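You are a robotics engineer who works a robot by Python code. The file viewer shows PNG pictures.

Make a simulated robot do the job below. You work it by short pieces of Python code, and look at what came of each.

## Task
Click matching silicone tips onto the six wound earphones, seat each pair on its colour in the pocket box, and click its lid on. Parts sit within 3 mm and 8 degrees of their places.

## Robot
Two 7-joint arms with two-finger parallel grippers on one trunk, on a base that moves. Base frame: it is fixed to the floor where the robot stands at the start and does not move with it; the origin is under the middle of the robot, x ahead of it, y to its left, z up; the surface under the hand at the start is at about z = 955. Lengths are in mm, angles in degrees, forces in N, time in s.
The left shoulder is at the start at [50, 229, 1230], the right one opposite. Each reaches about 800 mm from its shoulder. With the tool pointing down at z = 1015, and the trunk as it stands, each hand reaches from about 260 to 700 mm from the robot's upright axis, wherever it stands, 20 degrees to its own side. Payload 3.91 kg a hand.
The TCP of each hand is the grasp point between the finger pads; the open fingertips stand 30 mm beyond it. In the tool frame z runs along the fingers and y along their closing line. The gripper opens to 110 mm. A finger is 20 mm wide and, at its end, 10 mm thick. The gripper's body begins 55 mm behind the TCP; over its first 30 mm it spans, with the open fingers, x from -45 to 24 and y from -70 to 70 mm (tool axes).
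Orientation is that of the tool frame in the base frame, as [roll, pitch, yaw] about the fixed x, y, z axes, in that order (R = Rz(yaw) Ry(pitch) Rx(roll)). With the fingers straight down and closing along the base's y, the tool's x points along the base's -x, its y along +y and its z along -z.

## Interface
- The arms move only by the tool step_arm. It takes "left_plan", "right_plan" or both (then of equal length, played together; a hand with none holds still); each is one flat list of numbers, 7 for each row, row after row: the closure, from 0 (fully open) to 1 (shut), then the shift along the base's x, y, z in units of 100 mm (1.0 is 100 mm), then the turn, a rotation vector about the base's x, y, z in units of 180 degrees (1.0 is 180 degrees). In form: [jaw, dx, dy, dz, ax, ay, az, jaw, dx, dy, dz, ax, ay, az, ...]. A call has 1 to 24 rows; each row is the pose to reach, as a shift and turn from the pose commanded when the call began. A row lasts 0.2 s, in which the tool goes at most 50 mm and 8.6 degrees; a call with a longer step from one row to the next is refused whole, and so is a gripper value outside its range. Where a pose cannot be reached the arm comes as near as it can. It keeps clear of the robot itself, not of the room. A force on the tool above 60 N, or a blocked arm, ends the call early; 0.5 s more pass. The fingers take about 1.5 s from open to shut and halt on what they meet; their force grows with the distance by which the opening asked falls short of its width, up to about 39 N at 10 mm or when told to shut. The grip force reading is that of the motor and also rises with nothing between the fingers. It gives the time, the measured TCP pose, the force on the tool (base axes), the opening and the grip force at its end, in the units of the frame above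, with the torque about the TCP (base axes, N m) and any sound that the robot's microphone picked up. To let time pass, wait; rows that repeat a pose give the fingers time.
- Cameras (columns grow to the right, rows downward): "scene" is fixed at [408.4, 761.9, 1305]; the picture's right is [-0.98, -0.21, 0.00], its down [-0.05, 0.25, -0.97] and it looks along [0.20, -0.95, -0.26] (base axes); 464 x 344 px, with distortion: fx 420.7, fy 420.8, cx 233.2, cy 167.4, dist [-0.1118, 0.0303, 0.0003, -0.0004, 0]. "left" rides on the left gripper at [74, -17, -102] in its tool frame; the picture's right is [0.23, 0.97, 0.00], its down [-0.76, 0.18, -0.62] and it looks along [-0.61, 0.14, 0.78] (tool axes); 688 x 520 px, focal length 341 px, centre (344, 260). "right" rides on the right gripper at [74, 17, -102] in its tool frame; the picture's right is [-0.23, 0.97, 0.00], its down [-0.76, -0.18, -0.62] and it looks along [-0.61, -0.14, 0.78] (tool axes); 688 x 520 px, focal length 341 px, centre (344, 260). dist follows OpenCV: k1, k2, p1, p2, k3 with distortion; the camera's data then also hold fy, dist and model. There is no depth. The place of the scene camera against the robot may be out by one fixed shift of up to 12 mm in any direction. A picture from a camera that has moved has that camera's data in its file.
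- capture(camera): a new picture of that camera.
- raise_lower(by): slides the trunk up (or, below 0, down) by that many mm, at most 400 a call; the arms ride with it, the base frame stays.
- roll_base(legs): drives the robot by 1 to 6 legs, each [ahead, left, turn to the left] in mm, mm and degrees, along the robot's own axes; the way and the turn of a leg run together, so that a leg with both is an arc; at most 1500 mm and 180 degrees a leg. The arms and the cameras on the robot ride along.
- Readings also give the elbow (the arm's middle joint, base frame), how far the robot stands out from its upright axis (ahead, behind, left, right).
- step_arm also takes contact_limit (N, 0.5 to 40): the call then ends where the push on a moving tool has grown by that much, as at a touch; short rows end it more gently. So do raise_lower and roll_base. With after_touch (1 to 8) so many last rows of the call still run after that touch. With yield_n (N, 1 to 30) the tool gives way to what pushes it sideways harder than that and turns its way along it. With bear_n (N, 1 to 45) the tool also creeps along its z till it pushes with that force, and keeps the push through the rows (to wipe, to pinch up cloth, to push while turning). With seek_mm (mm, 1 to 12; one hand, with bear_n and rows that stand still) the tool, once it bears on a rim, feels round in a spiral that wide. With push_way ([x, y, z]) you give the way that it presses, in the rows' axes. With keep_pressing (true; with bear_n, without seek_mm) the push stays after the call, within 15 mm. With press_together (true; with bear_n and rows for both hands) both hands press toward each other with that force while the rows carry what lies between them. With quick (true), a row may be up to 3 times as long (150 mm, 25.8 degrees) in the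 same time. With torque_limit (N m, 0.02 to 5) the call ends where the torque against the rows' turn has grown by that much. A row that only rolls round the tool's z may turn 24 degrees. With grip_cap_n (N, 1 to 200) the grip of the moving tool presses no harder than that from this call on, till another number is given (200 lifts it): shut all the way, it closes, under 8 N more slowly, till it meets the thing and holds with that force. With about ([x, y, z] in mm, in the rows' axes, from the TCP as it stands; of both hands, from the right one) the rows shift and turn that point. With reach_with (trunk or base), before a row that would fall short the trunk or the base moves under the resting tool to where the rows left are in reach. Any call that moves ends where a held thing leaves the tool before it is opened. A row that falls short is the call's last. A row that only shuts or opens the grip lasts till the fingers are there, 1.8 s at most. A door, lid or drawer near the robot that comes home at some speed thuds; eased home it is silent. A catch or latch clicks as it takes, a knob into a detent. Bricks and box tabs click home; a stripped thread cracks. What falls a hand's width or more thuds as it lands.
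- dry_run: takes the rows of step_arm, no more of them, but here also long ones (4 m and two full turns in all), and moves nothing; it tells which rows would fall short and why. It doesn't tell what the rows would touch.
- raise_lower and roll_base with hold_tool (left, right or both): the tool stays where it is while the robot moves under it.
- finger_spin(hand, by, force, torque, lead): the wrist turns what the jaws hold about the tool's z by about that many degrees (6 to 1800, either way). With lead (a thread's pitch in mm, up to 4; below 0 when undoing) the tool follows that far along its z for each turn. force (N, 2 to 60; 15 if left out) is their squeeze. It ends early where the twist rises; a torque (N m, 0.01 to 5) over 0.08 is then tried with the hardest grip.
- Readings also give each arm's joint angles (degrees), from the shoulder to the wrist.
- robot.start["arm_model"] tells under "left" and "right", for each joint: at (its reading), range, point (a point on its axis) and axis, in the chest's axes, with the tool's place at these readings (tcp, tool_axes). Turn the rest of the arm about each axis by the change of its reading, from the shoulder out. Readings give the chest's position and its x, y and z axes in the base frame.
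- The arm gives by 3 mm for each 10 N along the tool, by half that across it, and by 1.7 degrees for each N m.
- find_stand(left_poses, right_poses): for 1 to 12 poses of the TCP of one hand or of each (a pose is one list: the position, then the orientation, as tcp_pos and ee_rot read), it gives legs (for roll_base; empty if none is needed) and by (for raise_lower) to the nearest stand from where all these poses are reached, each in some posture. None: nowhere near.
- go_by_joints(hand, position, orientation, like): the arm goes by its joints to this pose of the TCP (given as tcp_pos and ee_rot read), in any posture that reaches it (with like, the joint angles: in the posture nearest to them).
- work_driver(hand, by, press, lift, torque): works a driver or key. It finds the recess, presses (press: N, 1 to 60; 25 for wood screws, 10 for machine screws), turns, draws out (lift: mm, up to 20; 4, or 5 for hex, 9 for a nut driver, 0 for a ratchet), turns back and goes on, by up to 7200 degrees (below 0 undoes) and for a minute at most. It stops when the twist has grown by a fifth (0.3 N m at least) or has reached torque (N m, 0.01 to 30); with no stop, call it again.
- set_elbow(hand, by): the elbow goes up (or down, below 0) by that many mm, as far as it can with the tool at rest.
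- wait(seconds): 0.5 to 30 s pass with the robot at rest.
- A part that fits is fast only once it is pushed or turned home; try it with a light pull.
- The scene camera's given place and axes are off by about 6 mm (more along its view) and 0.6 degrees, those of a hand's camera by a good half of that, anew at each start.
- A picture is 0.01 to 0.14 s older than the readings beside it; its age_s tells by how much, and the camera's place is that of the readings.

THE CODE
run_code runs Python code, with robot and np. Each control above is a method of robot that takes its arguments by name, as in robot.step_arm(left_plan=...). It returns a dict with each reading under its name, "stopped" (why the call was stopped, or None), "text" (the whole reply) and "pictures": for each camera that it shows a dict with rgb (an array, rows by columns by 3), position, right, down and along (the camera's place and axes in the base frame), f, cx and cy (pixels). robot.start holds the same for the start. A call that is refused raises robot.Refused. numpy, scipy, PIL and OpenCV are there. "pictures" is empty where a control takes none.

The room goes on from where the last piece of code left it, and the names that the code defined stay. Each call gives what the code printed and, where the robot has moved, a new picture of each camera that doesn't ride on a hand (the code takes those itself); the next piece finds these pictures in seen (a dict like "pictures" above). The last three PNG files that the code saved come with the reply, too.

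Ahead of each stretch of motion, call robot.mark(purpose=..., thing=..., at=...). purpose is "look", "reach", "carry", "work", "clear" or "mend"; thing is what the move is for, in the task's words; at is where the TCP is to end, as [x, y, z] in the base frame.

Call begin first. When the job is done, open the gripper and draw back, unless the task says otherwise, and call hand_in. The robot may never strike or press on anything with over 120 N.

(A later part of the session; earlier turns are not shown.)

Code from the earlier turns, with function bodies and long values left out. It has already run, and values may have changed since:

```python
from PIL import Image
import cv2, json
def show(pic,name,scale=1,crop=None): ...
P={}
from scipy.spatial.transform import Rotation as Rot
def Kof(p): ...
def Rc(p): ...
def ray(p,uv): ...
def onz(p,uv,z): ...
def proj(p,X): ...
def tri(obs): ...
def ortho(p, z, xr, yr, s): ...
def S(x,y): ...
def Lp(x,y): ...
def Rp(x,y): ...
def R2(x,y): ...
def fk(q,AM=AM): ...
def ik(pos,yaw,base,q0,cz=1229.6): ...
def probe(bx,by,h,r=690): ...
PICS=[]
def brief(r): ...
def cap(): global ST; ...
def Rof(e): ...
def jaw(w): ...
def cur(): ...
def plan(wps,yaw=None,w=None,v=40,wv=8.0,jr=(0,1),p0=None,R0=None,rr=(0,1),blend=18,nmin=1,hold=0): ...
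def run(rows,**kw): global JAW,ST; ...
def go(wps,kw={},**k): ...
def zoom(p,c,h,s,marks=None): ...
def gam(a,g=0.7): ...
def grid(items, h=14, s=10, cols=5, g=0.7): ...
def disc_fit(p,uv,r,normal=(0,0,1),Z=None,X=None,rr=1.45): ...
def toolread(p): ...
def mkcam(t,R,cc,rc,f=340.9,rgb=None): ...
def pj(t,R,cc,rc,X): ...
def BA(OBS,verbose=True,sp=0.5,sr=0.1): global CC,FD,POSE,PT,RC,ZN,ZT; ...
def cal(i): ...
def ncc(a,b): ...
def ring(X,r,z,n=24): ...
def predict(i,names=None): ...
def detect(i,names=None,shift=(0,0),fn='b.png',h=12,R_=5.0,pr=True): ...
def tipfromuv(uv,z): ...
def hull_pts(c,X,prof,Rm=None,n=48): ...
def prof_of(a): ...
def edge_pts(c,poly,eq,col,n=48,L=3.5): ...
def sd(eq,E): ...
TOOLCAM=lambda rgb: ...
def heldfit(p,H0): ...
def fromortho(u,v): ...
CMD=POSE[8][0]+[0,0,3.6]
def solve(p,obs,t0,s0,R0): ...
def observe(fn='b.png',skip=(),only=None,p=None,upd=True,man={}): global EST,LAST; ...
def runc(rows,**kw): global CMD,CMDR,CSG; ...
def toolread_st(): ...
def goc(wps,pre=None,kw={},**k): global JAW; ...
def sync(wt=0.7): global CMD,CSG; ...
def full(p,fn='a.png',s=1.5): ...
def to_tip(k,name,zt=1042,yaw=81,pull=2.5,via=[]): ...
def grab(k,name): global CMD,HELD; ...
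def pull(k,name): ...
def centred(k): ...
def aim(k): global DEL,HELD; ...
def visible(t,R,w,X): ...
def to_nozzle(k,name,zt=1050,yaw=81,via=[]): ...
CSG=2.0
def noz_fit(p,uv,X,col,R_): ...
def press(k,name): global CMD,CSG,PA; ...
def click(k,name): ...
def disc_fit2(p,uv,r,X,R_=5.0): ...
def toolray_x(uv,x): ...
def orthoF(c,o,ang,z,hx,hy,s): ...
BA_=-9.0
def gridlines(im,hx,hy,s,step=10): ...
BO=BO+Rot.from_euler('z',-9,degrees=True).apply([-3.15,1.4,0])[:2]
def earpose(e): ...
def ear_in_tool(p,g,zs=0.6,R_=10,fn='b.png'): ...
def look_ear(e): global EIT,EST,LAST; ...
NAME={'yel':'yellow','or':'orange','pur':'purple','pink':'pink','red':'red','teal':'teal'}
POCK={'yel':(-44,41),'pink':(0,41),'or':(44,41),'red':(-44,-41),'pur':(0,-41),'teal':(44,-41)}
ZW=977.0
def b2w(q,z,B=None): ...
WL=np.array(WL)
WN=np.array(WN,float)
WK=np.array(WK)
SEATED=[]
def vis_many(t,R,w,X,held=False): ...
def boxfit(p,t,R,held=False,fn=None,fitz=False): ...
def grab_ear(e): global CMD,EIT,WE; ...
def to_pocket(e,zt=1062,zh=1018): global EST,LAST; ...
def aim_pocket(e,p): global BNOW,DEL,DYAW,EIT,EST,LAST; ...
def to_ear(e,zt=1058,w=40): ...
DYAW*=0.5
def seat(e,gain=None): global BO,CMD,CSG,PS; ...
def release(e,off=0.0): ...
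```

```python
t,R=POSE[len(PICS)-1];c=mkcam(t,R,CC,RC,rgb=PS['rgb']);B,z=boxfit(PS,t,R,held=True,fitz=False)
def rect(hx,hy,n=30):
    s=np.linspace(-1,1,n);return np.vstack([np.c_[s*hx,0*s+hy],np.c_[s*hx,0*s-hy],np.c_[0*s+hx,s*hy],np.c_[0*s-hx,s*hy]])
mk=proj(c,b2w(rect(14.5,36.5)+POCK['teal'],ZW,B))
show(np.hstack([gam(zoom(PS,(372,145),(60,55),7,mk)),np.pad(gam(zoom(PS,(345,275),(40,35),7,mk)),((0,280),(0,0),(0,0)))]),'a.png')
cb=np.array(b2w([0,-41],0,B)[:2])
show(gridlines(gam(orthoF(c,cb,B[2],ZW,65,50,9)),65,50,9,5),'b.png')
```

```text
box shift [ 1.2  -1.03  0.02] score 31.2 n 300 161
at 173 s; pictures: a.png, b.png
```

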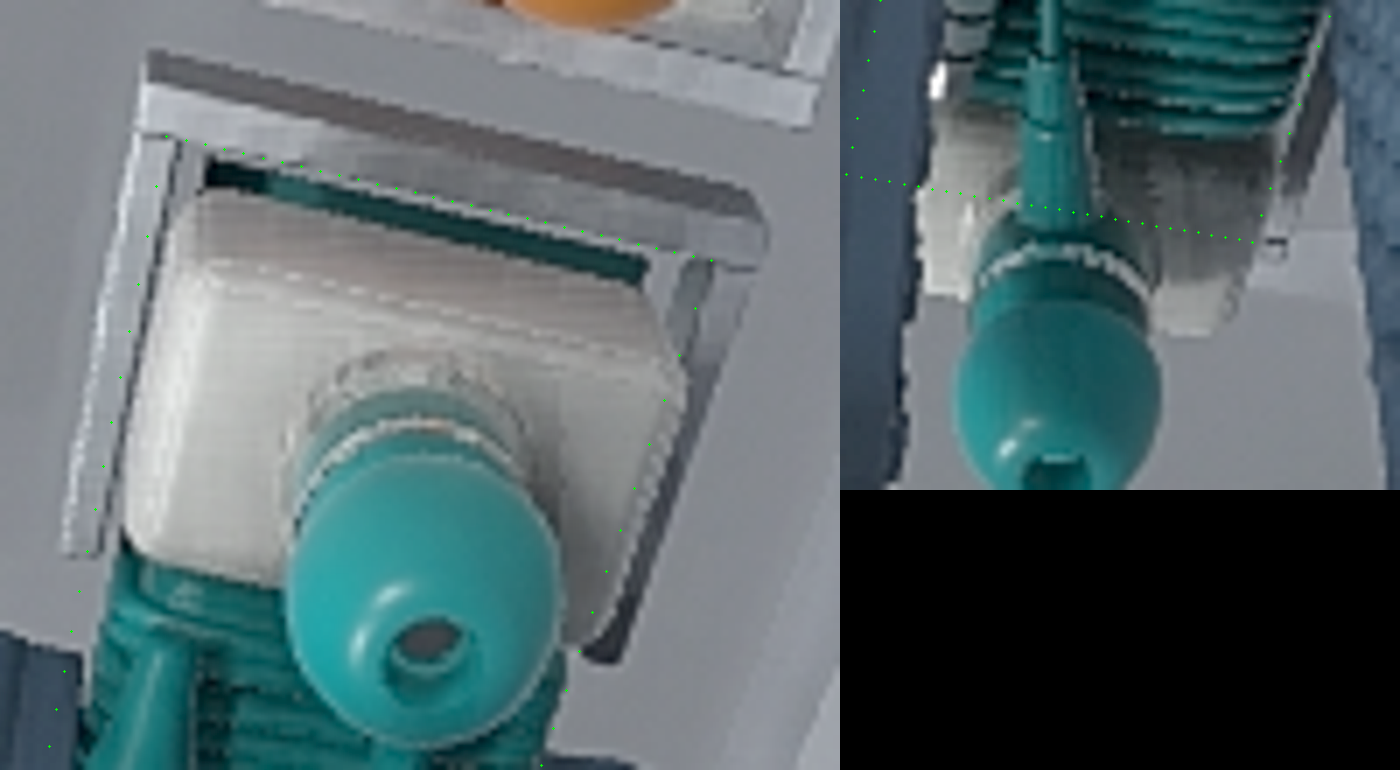

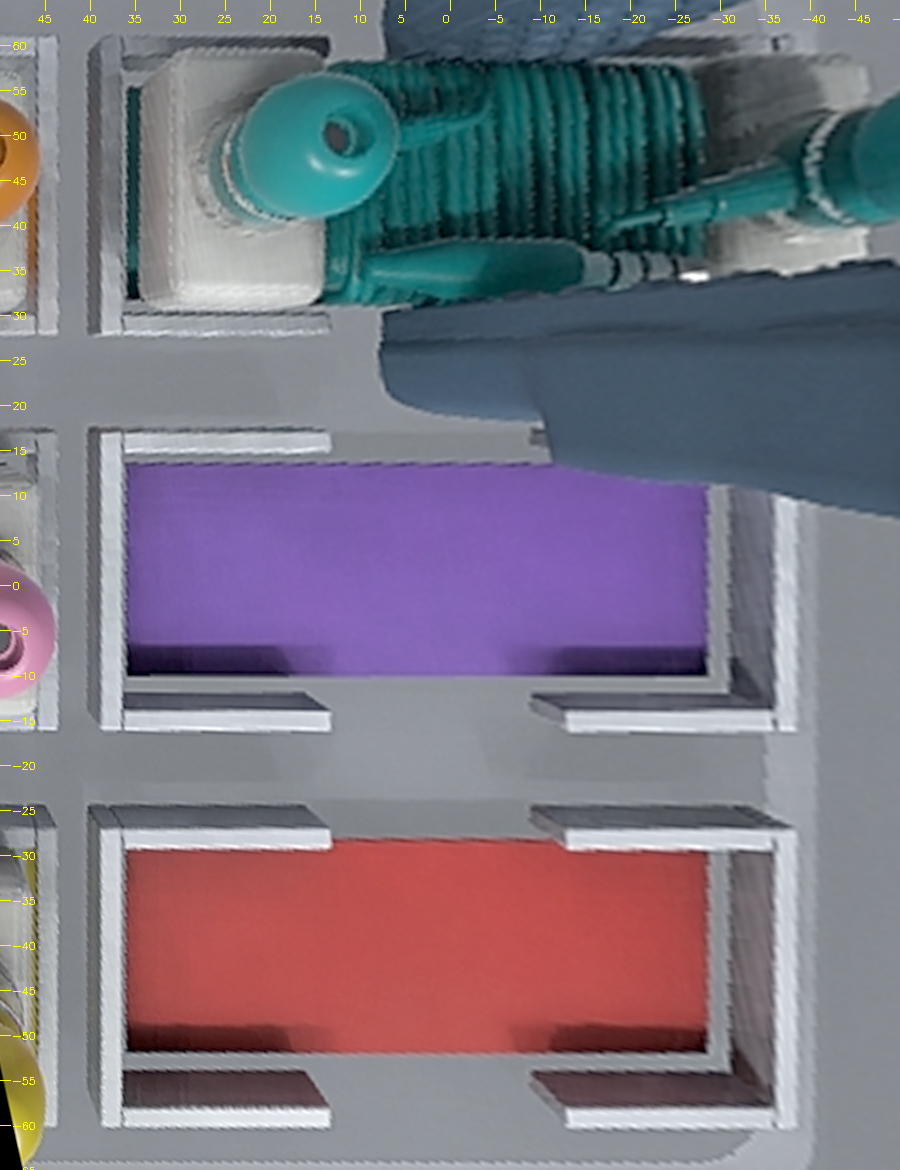

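```python
from scipy.optimize import minimize
_bf=boxfit
def boxfit(p,t,R,held=False,fn=None,fitz=False):
    import io,contextlib
    with contextlib.redirect_stdout(io.StringIO()): B,z=_bf(p,t,R,held,None,fitz)
    c=mkcam(t,R,CC,RC,rgb=p['rgb']);ok=vis_many(t,R,p['w'],b2w(WL,ZW),held)
    g=cv2.GaussianBlur(np.asarray(p['rgb']).astype(np.float32).min(2),(0,0),0.6)
    L,Nn=WL[ok].copy(),WN[ok]
    ends=Nn[:,1]>0;cy=np.array([POCK[k][1] for k in WK[ok]]);L[ends,1]-=0.2*np.sign(L[ends,1]-cy[ends])
    def score(x):
        uv=proj(c,b2w(np.stack([L+Nn*o for o in(-1.45,-0.75,0.75,1.45)]),x[3] if fitz else ZW,x[:3])).astype(np.float32)
        v=cv2.remap(g,uv[...,0],uv[...,1],cv2.INTER_LINEAR)
        return (np.clip(v[1]-v[0],-5,70)+np.clip(v[2]-v[3],-5,70)).mean()/2
    x0=np.r_[B,z]
    s=minimize(lambda x:-score(x)+0.7*(x[3]-ZW)**2+0.5*(x[2]-BA_)**2,x0,method='Nelder-Mead',options=dict(initial_simplex=np.vstack([x0,x0+0.25*np.eye(4)]),xatol=0.01,fatol=0.003))
    B=s.x[:3];z=s.x[3] if fitz else ZW
    print(' box shift',B-np.r_[BO,BA_],round(z-ZW,2),'refined by',s.x-x0,'score',round(-s.fun,1),'n',int(ok.sum()))
    if fn:
        a=gam(np.array(Image.fromarray(p['rgb']).resize((1376,1040),Image.BICUBIC)),0.8)[:760].copy()
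        for u in proj(c,b2w(L,z,B)): cv2.circle(a,(int(round(u[0]*2+.5)),int(round(u[1]*2+.5))),1,(255,0,0),-1)
        show(a,fn)
    return B,z
B,z=boxfit(PS,t,R,held=True,fitz=True)
m=t+R.apply([0.65,-0.05,29]);print(Rot.from_euler('z',-B[2],degrees=True).apply(m-[B[0],B[1],0])-np.r_[POCK['teal'],0])
d=Rot.from_euler('z',BA_,degrees=True).apply([0.9,-0.2,0])/100
robot.mark(purpose='mend',thing='teal earphone into its pocket',at=[710.2,-102.4,1003.5])
runc([[1,d[0]*.3,d[1]*.3,0.006,0,0,0],[1,d[0],d[1],0.007,0,0,0.2/180]])
aim_pocket('teal',cap())
```

```text
box shift [ 1.48 -0.96  0.03] 0.01 refined by [0.28 0.07 0.01 0.12] score 53.3 n 300
[ -1.14   0.32 982.19]
t 173.3 stop None | pos [710.7, -102.4, 1013.1] rot [179.9, 0.1, 80.9] F [0.3, -0.4, -0.5] T [0.01, -0.02, 0.0] w 24.6 g 14.9
   > left joints allow a turn about the tool's z of: [130.0, -220.0]
 ear in tool [ 0.63 -0.05 -1.16 -0.36] res [-0.05  0.25  0.07 -0.45 -0.48] scores [38, 52]
 box shift [ 1.44 -0.74  0.04] 0.44 refined by [ 0.27  0.17 -0.01  0.49] score 50.7 n 315
 hand [ 710.34 -102.51 1012.4 ] read-cmd [ 0.53 -0.13  1.45] delta [-0.41  0.18 -9.46] dyaw -0.21 True
at 173 s; pictures: scene, b.png, a.png
```

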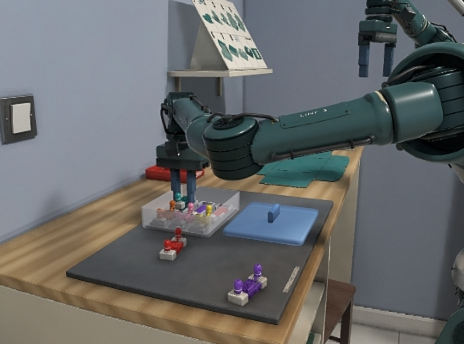

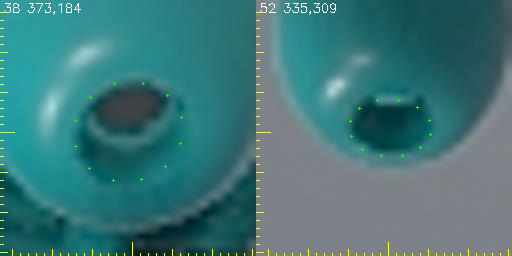

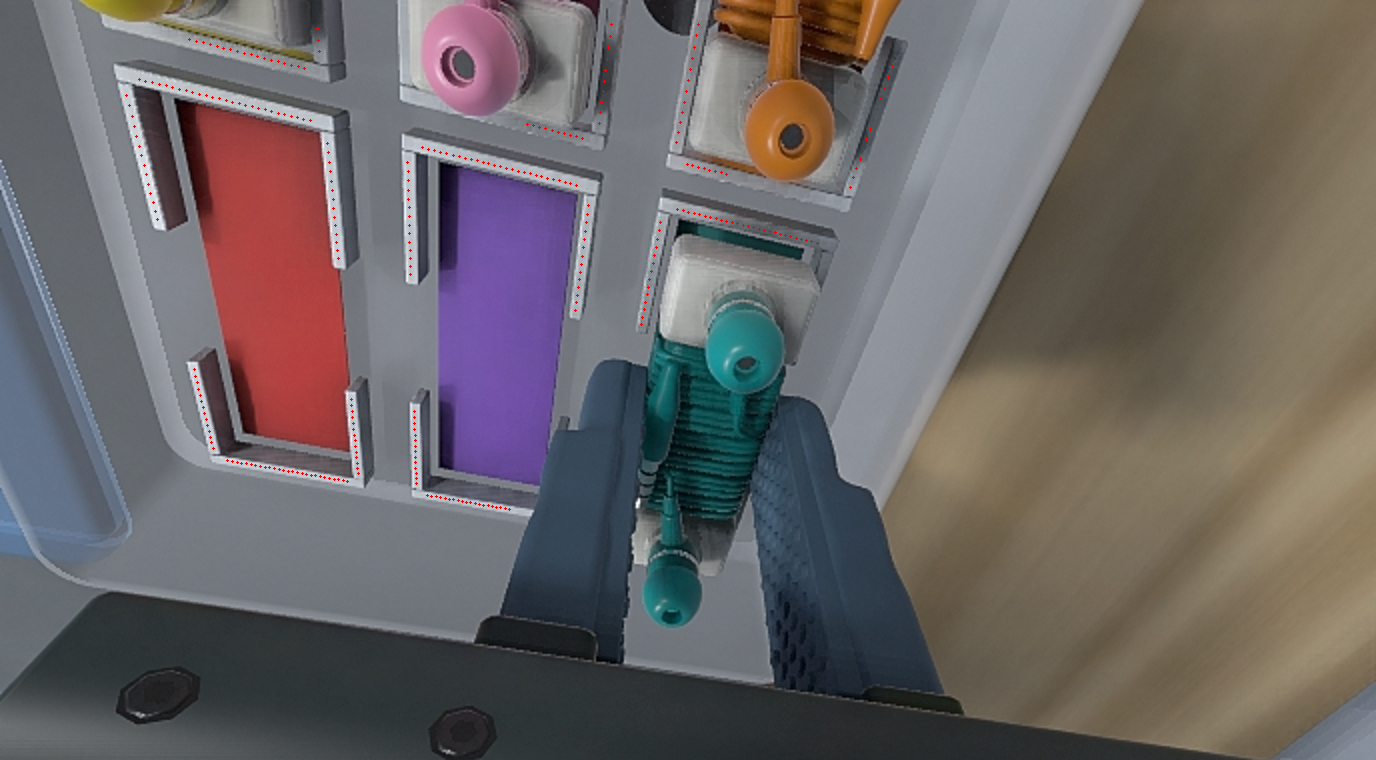

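```python
DYAW=0;seat('teal',gain=0.0)
```

```text
t 175.5 stop stopped in row 8 (left hand): the force on the tool changed by as much as was asked; the commanded pose now lies on the row's line, as far along as the tool got | pos [710.0, -102.9, 1004.2] rot [179.8, 0.1, 80.9] F [-0.4, 0.2, 0.5] T [-0.01, -0.04, -0.02] w 24.6 g 15.3
   > left joints allow a turn about the tool's z of: [130.0, -220.0]
   > stopped in row 8 (left hand): the force on the tool changed by as much as was asked; the commanded pose now lies on the row's line, as far along as the tool got
 ear in tool [ 0.69 -0.08 -1.26 -0.35] res [-0.02  0.11  0.03 -0.19 -0.27] scores [41, 56]
 box shift [1.   0.07 0.12] 0.14 refined by [ 0.27  0.06 -0.11  0.21] score 58.2 n 300
 in pocket: offset [-0.23 -0.82] tip tops z 1005.5 angle 0.14 hand [ 709.57 -102.43 1004.21]
at 175 s; pictures: scene, b.png, a.png
```

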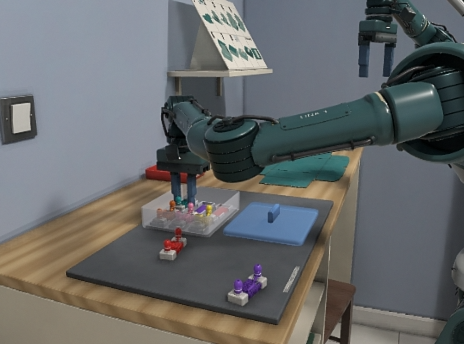

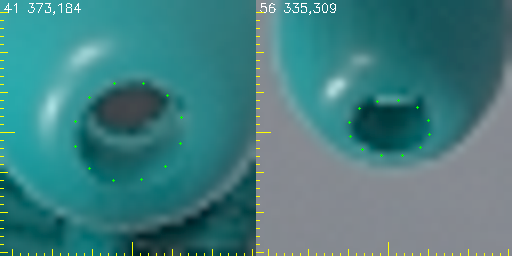

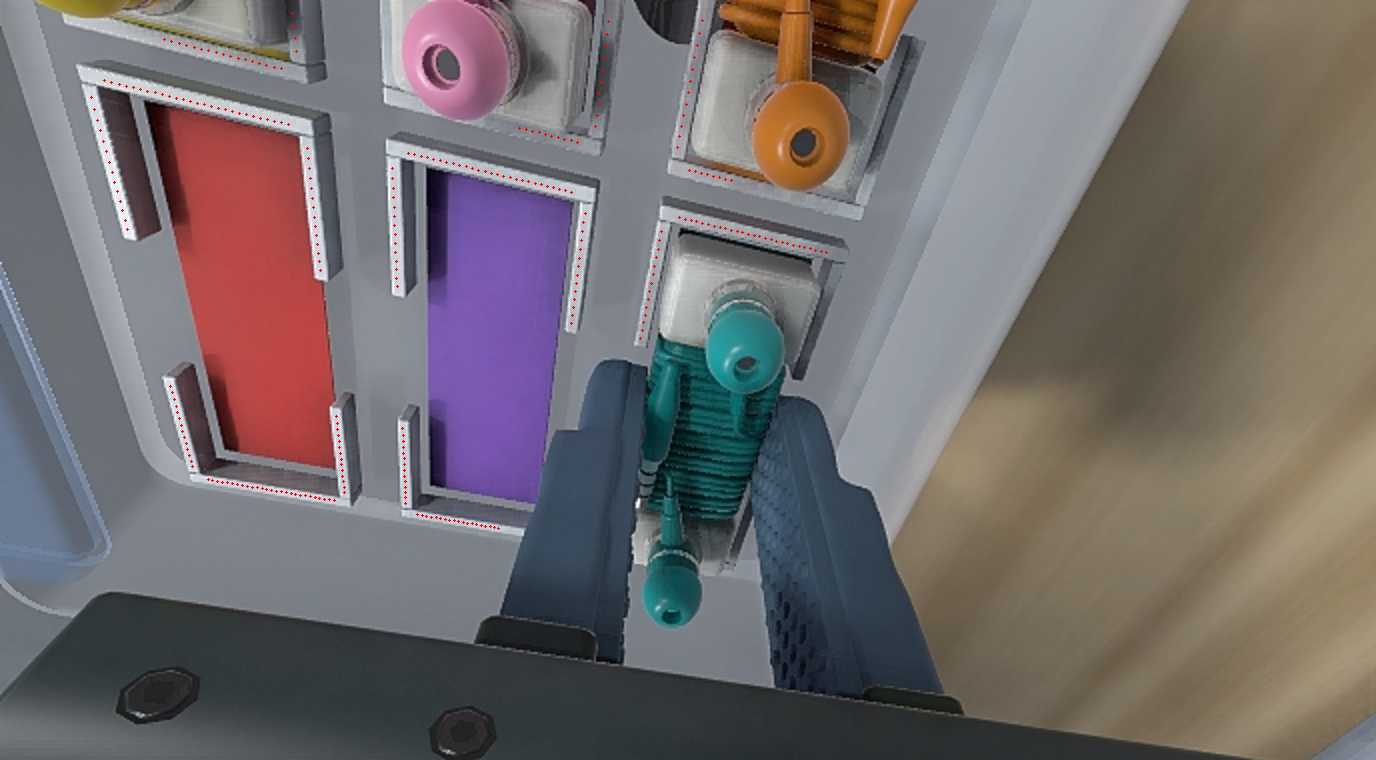

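```python
def aim_pocket(e,p):
    global EST,LAST,EIT,DEL,DYAW,BNOW
    LAST=p;tr,R=toolread(p);t=0.65*tr+0.35*CMD
    EIT,ok=ear_in_tool(p,EIT,zs=0.3,R_=6)
    B,z=boxfit(p,t,R,held=True,fn='a.png',fitz=True);BNOW=B
    t[2]+=ZW-z;EST=(t,R);POSE[len(PICS)-1]=EST
    q=np.array(POCK[e],float)+[0.1,0]
    mid=t+R.apply(EIT[:3]+[0,0,30]);u=R.apply([np.cos(np.radians(EIT[3])),np.sin(np.radians(EIT[3])),0])
    DEL=b2w(q,0,B)-mid;DEL[2]=1005.0-(t+R.apply(EIT[:3]))[2];DYAW=90+B[2]-np.degrees(np.arctan2(u[1],u[0]))
    print(' hand',t,'read-cmd',tr-CMD,'delta',DEL,'dyaw',round(DYAW,2),ok)
def nearer(e):
    """go on down to just over the wall tops, correcting, and look again"""
    global CMD
    CMD=EST[0].copy();d=DEL.copy();n=np.linalg.norm(d[:2]);d[:2]*=max(0.5,(n-0.4)/max(n,1e-6));dz=min(d[2]+8.5,-1.0)
    runc([[1,d[0]*f/100,d[1]*f/100,dz*g/100,0,0,0.6*DYAW*f/180] for f,g in((0.6,0.3),(1,0.7),(1,1))])
    aim_pocket(e,cap())
release('teal',-0.23)
if to_ear('pur') and grab_ear('pur'):
    to_pocket('pur',zh=1019)
    if np.linalg.norm(DEL[:2])<3.5: nearer('pur')
```

```text
t 176.7 stop None | pos [709.7, -101.7, 1003.6] rot [179.8, 0.1, 80.9] F [-0.3, 0.5, 0.9] T [0.02, 0.01, -0.02] w 28.9 g 0.1
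   > left joints allow a turn about the tool's z of: [130.0, -220.0]
t 180.3 stop None | pos [503.6, 225.0, 1004.4] rot [179.9, 0.1, 68.4] F [0.0, -0.4, 0.3] T [-0.04, -0.01, 0.0] w 39.3 g 0.0
   > left joints allow a turn about the tool's z of: [100.0, -240.0]
 ear in tool [ 0.2   0.43  2.17 -0.18] res [ 0.   -0.01 -0.    0.02  0.03] scores [26, 18]
 hand [ 503.9   224.27 1003.47] read [ 503.9   224.32 1004.07] cmd [ 503.9  224.2 1002.3]
t 181.7 stop None | pos [504.8, 224.5, 999.4] rot [179.9, 0.1, 68.4] F [0.2, 0.5, -0.6] T [0.04, -0.02, -0.02] w 24.5 g 14.7
   > left joints allow a turn about the tool's z of: [100.0, -240.0]
 ear in tool [ 0.77  0.22 -2.32 -0.06] res [-0.12  0.57  0.16 -1.02 -2.2 ] scores [23, 21]
t 185.0 stop None | pos [667.1, -95.1, 1017.2] rot [179.9, 0.3, 80.8] F [-0.2, -0.3, -0.7] T [0.02, -0.03, -0.04] w 24.5 g 15.4
   > left joints allow a turn about the tool's z of: [140.0, -210.0]
 ear in tool [ 0.8  -0.07 -2.45 -0.17] res [-0.05  0.22  0.06 -0.39 -0.43] scores [41, 57]
 box shift [ 1.65 -0.49  0.03] 0.22 refined by [ 0.2   0.05 -0.04  0.13] score 34.7 n 254
 hand [ 666.35  -95.22 1017.87] read-cmd [ 1.05 -0.16 -1.4 ] delta [  1.29  -0.37 -15.32] dyaw -0.01 True
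t 185.9 stop None | pos [667.3, -95.6, 1013.8] rot [179.8, 0.3, 80.8] F [-0.1, -0.4, 0.5] T [-0.01, 0.02, 0.04] w 24.5 g 15.3
   > left joints allow a turn about the tool's z of: [140.0, -210.0]
 ear in tool [ 0.84 -0.07 -2.51 -0.17] res [-0.02  0.1   0.03 -0.17 -0.19] scores [37, 57]
 box shift [ 2.32 -1.15  0.01] 0.17 refined by [ 0.26  0.05 -0.04  0.14] score 35.2 n 255
 hand [ 667.38  -95.88 1012.34] read-cmd [ 0.19 -0.6   2.25] delta [ 0.91 -0.41 -9.84] dyaw 0.02 True
at 186 s; pictures: scene, b.png, a.png
```

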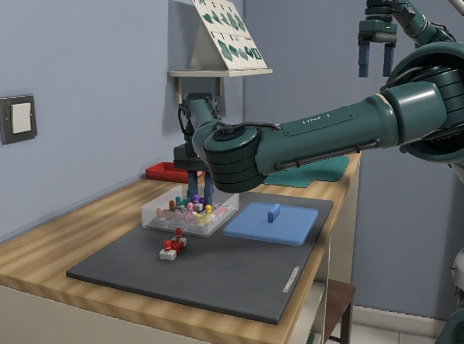

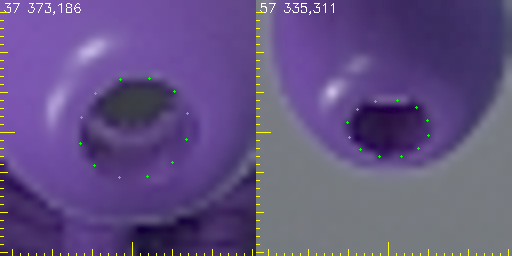

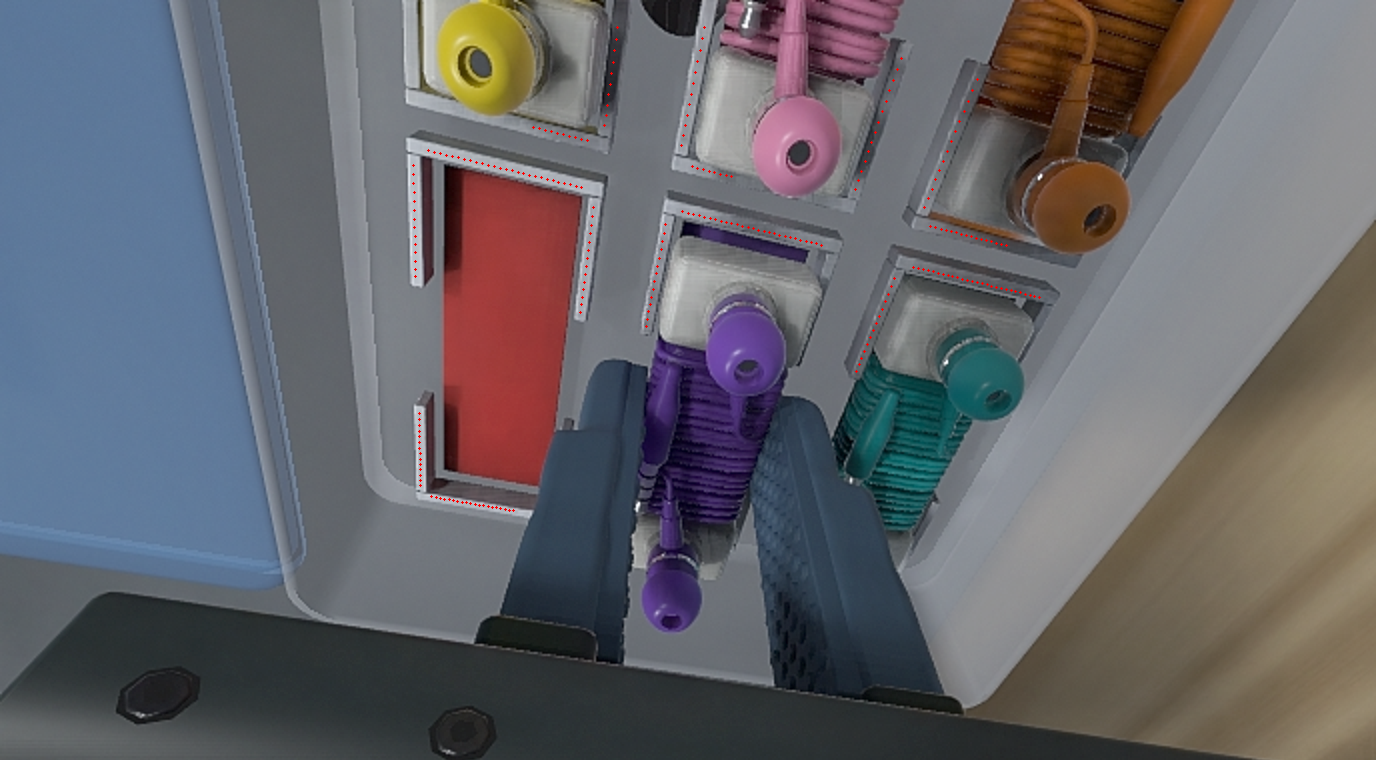

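```python
seat('pur',gain=0.9)
```

```text
t 188.1 stop stopped in row 8 (left hand): the force on the tool changed by as much as was asked; the commanded pose now lies on the row's line, as far along as the tool got | pos [668.1, -96.3, 1004.4] rot [179.8, 0.3, 80.8] F [-0.4, 0.1, 0.9] T [0.02, 0.04, -0.02] w 24.5 g 15.4
   > left joints allow a turn about the tool's z of: [140.0, -210.0]
   > stopped in row 8 (left hand): the force on the tool changed by as much as was asked; the commanded pose now lies on the row's line, as far along as the tool got
 ear in tool [ 0.89 -0.06 -2.57 -0.13] res [-0.01  0.06  0.02 -0.11 -0.16] scores [41, 57]
 box shift [ 2.08 -0.07  0.1 ] 1.02 refined by [ 0.07  0.43 -0.05  0.87] score 41.4 n 240
 in pocket: offset [-0.86 -0.46] tip tops z 1005.6 angle -0.16 hand [ 667.15  -95.69 1003.07]
at 188 s; pictures: scene, b.png, a.png
```

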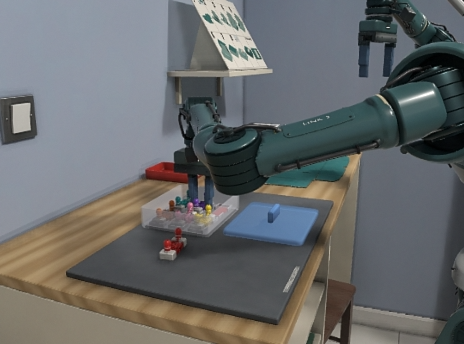

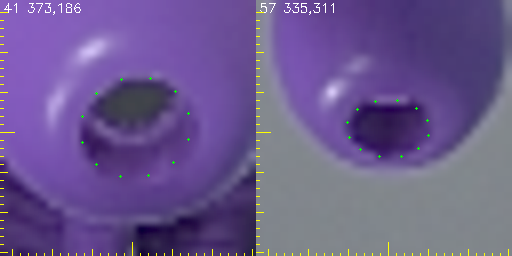

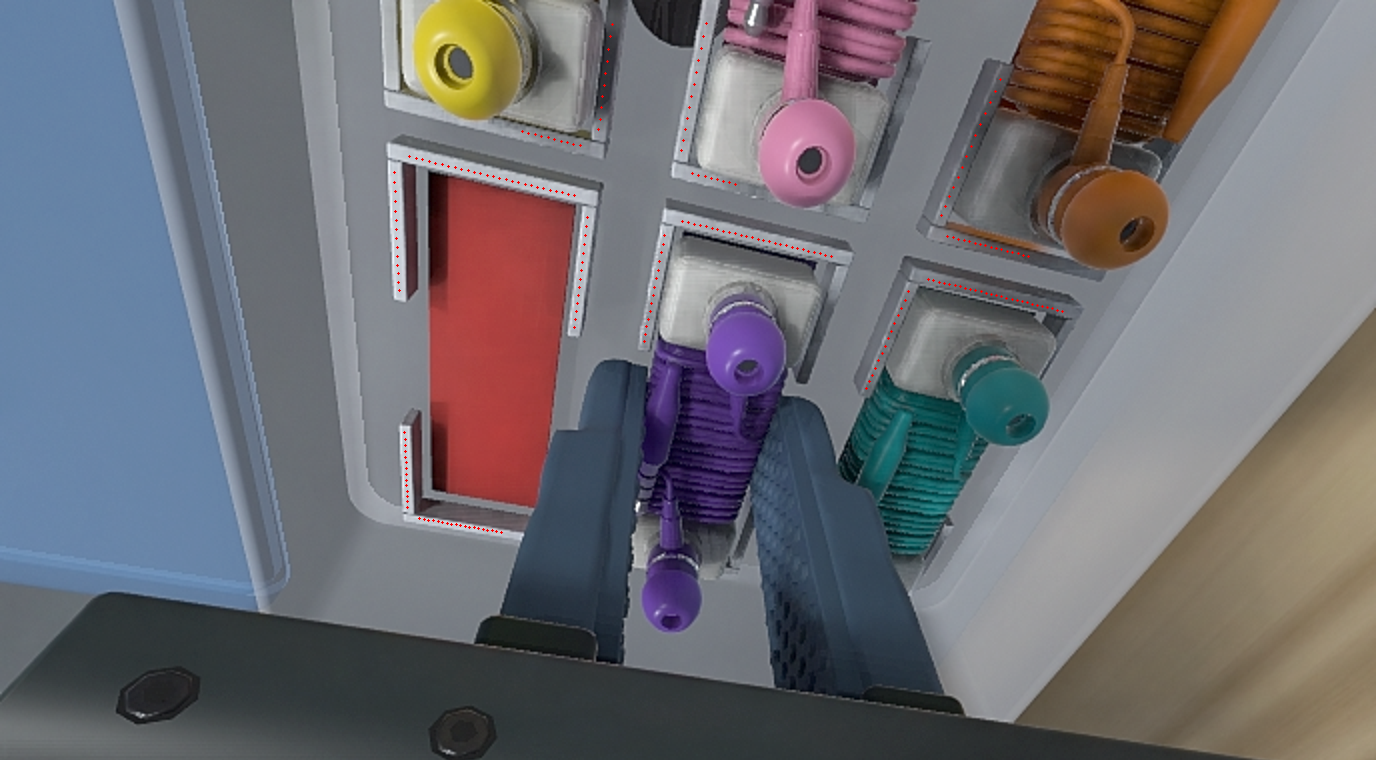

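```python
BO=BO+[1.0,-0.25];print(BO)
release('pur')
if to_ear('red') and grab_ear('red'):
    to_pocket('red',zh=1019)
    if np.linalg.norm(DEL[:2])<3.5: nearer('red')
```

```text
[674.52 -54.45]
t 188.8 stop None | pos [667.4, -94.7, 1003.2] rot [179.8, 0.3, 80.8] F [0.5, -0.2, -0.5] T [-0.04, -0.02, 0.0] w 29.4 g 0.1
   > left joints allow a turn about the tool's z of: [140.0, -210.0]
t 191.4 stop None | pos [658.1, 115.9, 1003.2] rot [179.9, 0.1, 89.0] F [-0.3, -0.1, -0.4] T [0.0, -0.02, -0.01] w 40.3 g 0.1
   > left joints allow a turn about the tool's z of: [130.0, -210.0]
 ear in tool [-0.55  0.69  1.04 -0.1 ] res [-0.04  0.18  0.05 -0.32 -0.64] scores [42, 54]
 hand [ 657.35  115.44 1002.33] read [ 657.07  115.55 1002.95] cmd [ 657.85  115.25 1002.3 ]
t 192.9 stop None | pos [658.4, 113.9, 1000.7] rot [179.8, 0.1, 89.0] F [0.0, 1.0, -0.6] T [0.03, -0.04, -0.01] w 24.3 g 19.0
   > left joints allow a turn about the tool's z of: [130.0, -210.0]
 ear in tool [ 0.4   0.04 -0.46 -0.07] res [ 0.05 -0.24 -0.07  0.43  0.9 ] scores [45, 47]
t 195.6 stop None | pos [624.8, -87.6, 1018.1] rot [179.9, 0.4, 80.8] F [-0.3, -0.4, 0.1] T [-0.01, -0.02, -0.03] w 24.3 g 18.7
   > left joints allow a turn about the tool's z of: [150.0, -200.0]
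 ear in tool [ 0.39 -0.03 -0.4   0.02] res [ 0.02 -0.11 -0.03  0.2   0.21] scores [37, 53]
 box shift [ 0.79 -0.61 -0.03] 0.03 refined by [ 0.27 -0.2  -0.01 -0.17] score 24.0 n 240
 hand [ 624.    -88.12 1018.31] read-cmd [-0.84  0.5  -1.01] delta [  1.43  -0.7  -13.7 ] dyaw 0.15 True
t 196.3 stop None | pos [626.7, -88.2, 1012.9] rot [179.9, 0.4, 80.8] F [0.3, -0.2, 0.6] T [0.0, -0.01, 0.01] w 24.3 g 18.5
   > left joints allow a turn about the tool's z of: [140.0, -200.0]
 ear in tool [ 0.33 -0.04 -0.35  0.04] res [ 0.02 -0.1  -0.03  0.17  0.18] scores [32, 45]
 box shift [-0.42 -0.09  0.01] -0.27 refined by [ 0.22 -0.07 -0.06  0.07] score 22.6 n 239
 hand [ 626.05  -88.17 1013.77] read-cmd [1.51 0.73 0.61] delta [-1.8  -0.12 -9.11] dyaw 0.25 True
at 196 s; pictures: scene, b.png, a.png
```

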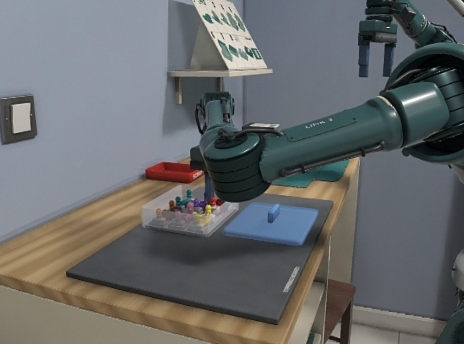

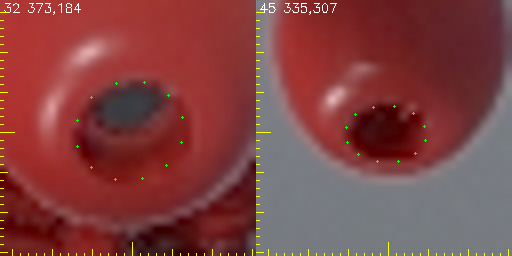

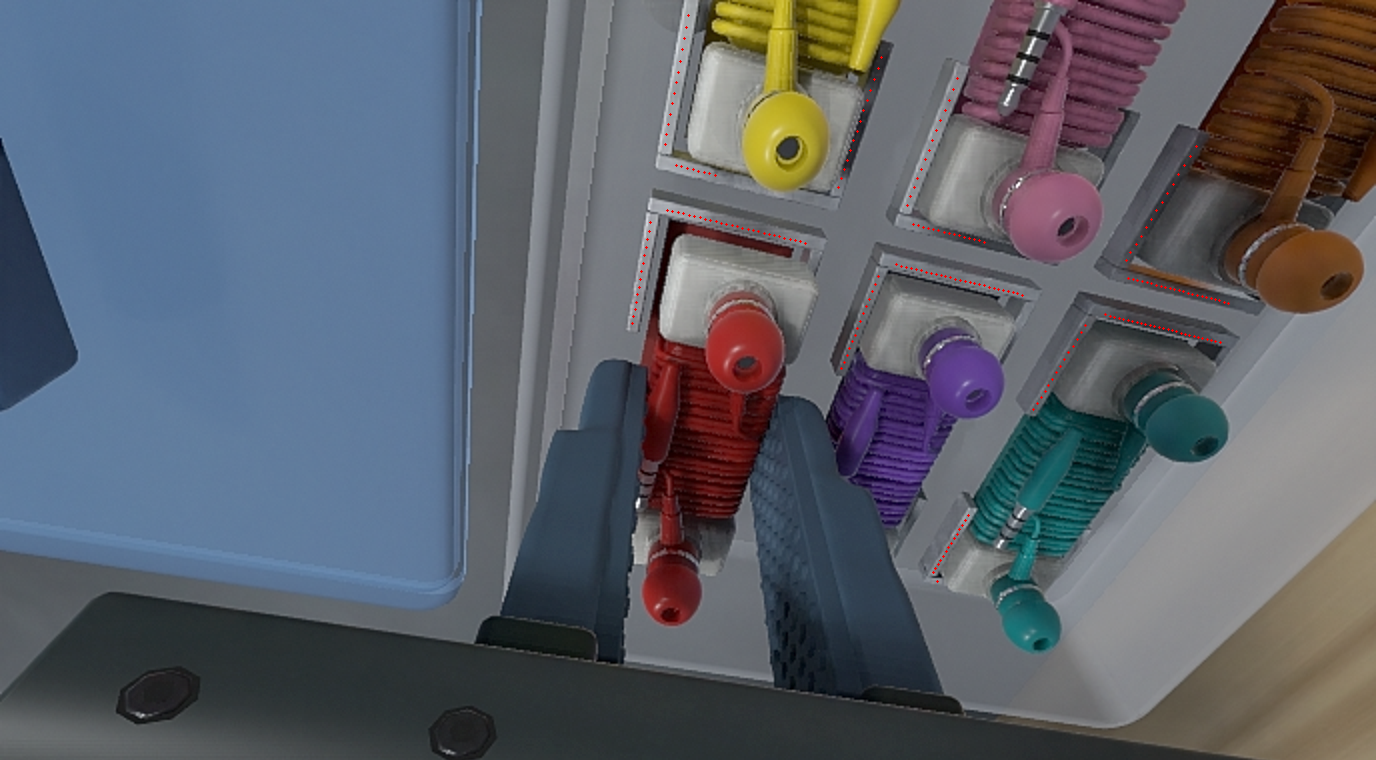

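```python
CMD=EST[0].copy()
runc([[1,-0.0055,0,-0.003,0,0,0],[1,-0.0055,0,-0.007,0,0,0]])
aim_pocket('red',cap())
```

```text
t 196.8 stop None | pos [625.7, -89.4, 1012.7] rot [179.9, 0.4, 80.8] F [0.4, 0.6, -0.6] T [-0.01, 0.01, 0.03] w 24.3 g 18.5
   > left joints allow a turn about the tool's z of: [140.0, -200.0]
 ear in tool [ 0.35 -0.03 -0.33  0.02] res [ 0.01 -0.03 -0.01  0.05  0.05] scores [31, 44]
 box shift [ 0.17 -0.55 -0.05] 0.2 refined by [ 0.08 -0.05 -0.05  0.14] score 21.7 n 238
 hand [ 625.51  -88.93 1012.93] read-cmd [ 0.   -1.17  0.1 ] delta [-0.71  0.24 -8.26] dyaw 0.16 True
at 197 s; pictures: scene, b.png, a.png
```

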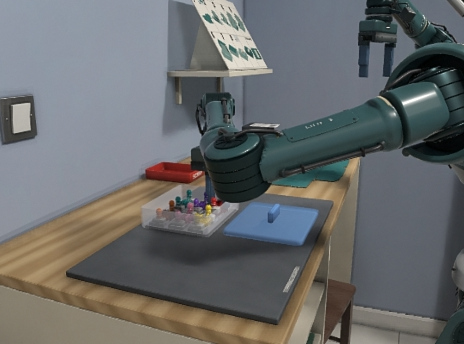

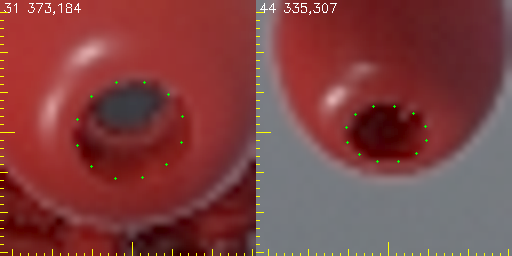

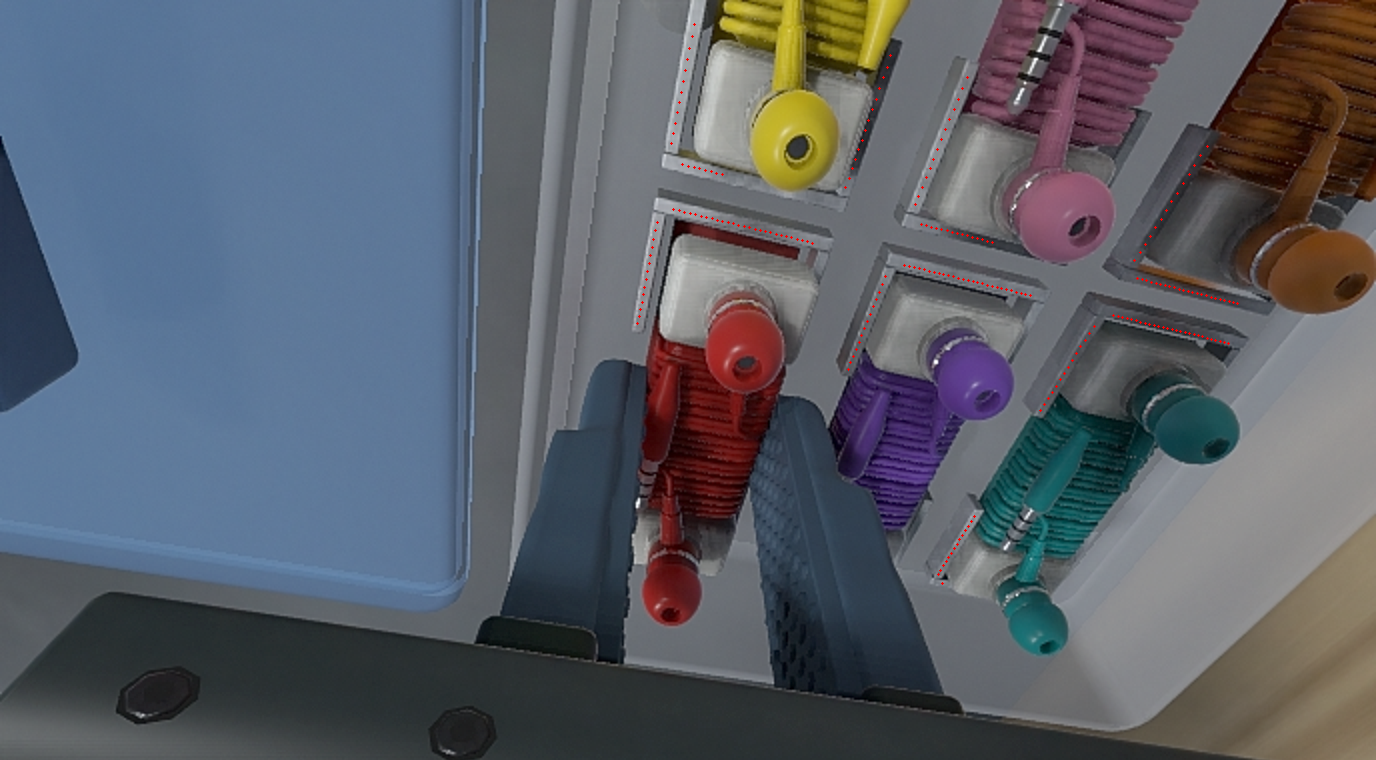

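```python
DYAW=0;seat('red',gain=0.4)
```

```text
t 199.0 stop stopped in row 8 (left hand): the force on the tool changed by as much as was asked; the commanded pose now lies on the row's line, as far along as the tool got | pos [626.5, -88.7, 1004.6] rot [179.9, 0.3, 80.8] F [0.7, 0.1, 0.5] T [0.03, -0.02, 0.03] w 24.3 g 18.4
   > left joints allow a turn about the tool's z of: [140.0, -200.0]
   > stopped in row 8 (left hand): the force on the tool changed by as much as was asked; the commanded pose now lies on the row's line, as far along as the tool got
 ear in tool [ 0.33 -0.01 -0.29 -0.01] res [ 0.01 -0.04 -0.01  0.08  0.1 ] scores [35, 50]
 box shift [ 0.44 -0.05 -0.06] -0.17 refined by [ 0.28  0.   -0.07 -0.  ] score 29.9 n 225
 in pocket: offset [ 1.1  -0.89] tip tops z 1004.9 angle -0.14 hand [ 625.95  -89.44 1004.59]
at 199 s; pictures: scene, b.png, a.png
```

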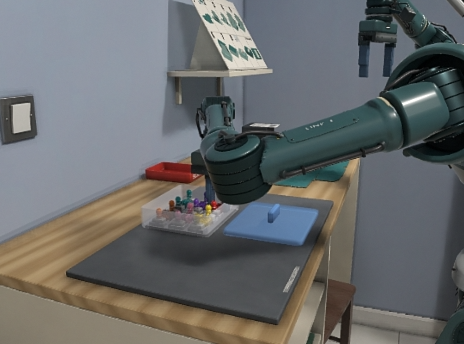

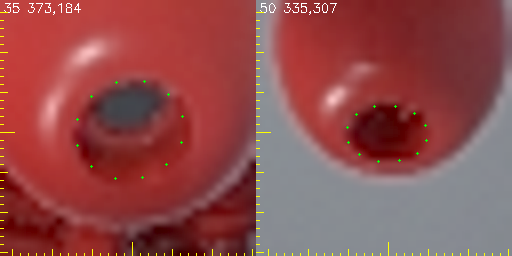

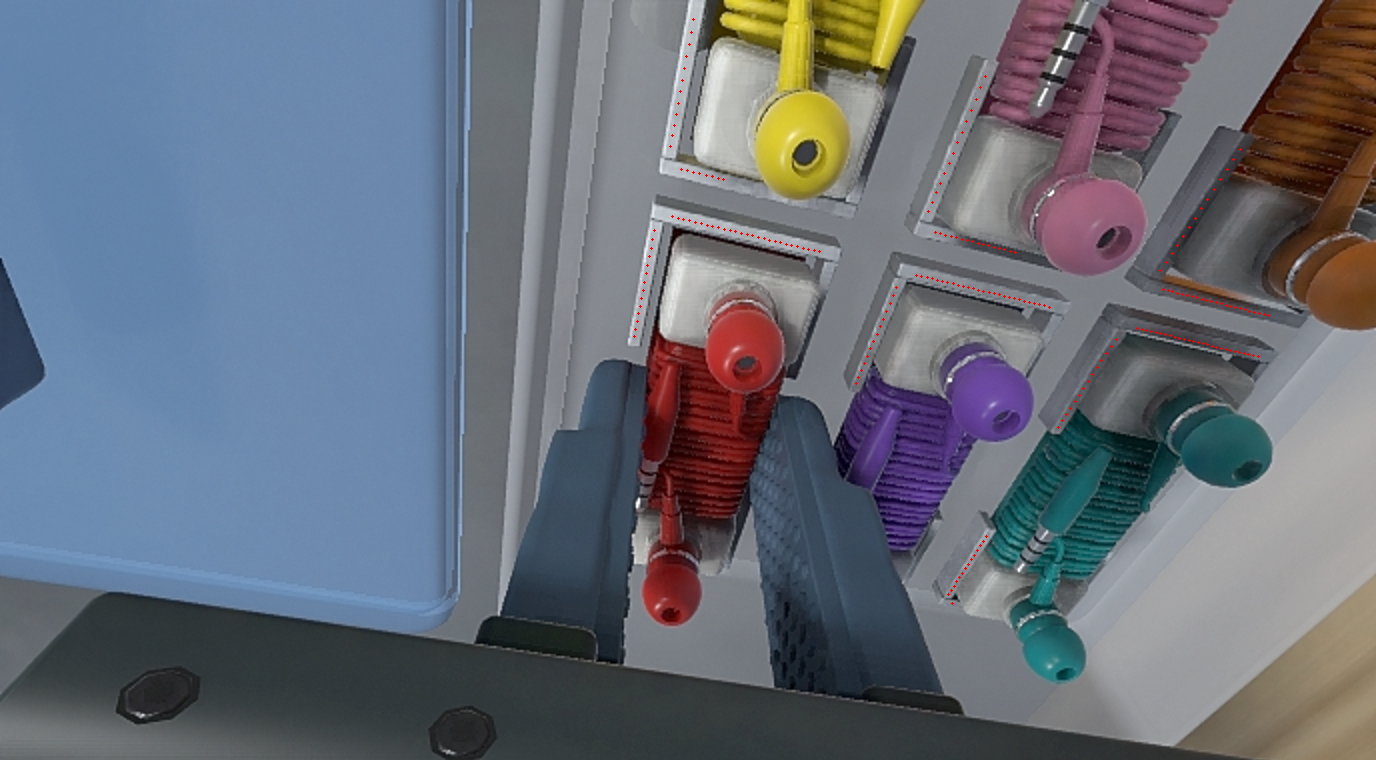

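```python
LO=np.array([507.,-56.]);LA=-8.0
iy=[i for i,p in enumerate(PICS) if i in POSE and abs(p['tcp'][0]-637)<3 and abs(p['tcp'][1]+6.9)<3][0];print(iy,len(PICS))
ims=[gridlines(gam(orthoF(cal(i),LO,LA,973.0,92,102,3.4),0.9),92,102,3.4) for i in (1,2,iy,62)]
show(np.vstack([np.hstack(ims[:2]),np.hstack(ims[2:])]),'a.png')
show(np.hstack([zoom(PICS[1],(398,167),(45,30),8),zoom(PICS[iy],(55,260),(45,45),8)[:480]]),'b.png')
show(np.hstack([zoom(seen['scene'] if False else P['scene'],(270,222),(55,30),7),zoom(PICS[6],(480,255),(30,30),7)]),'c.png')
```

```text
67 97
at 199 s; pictures: a.png, b.png, c.png
```

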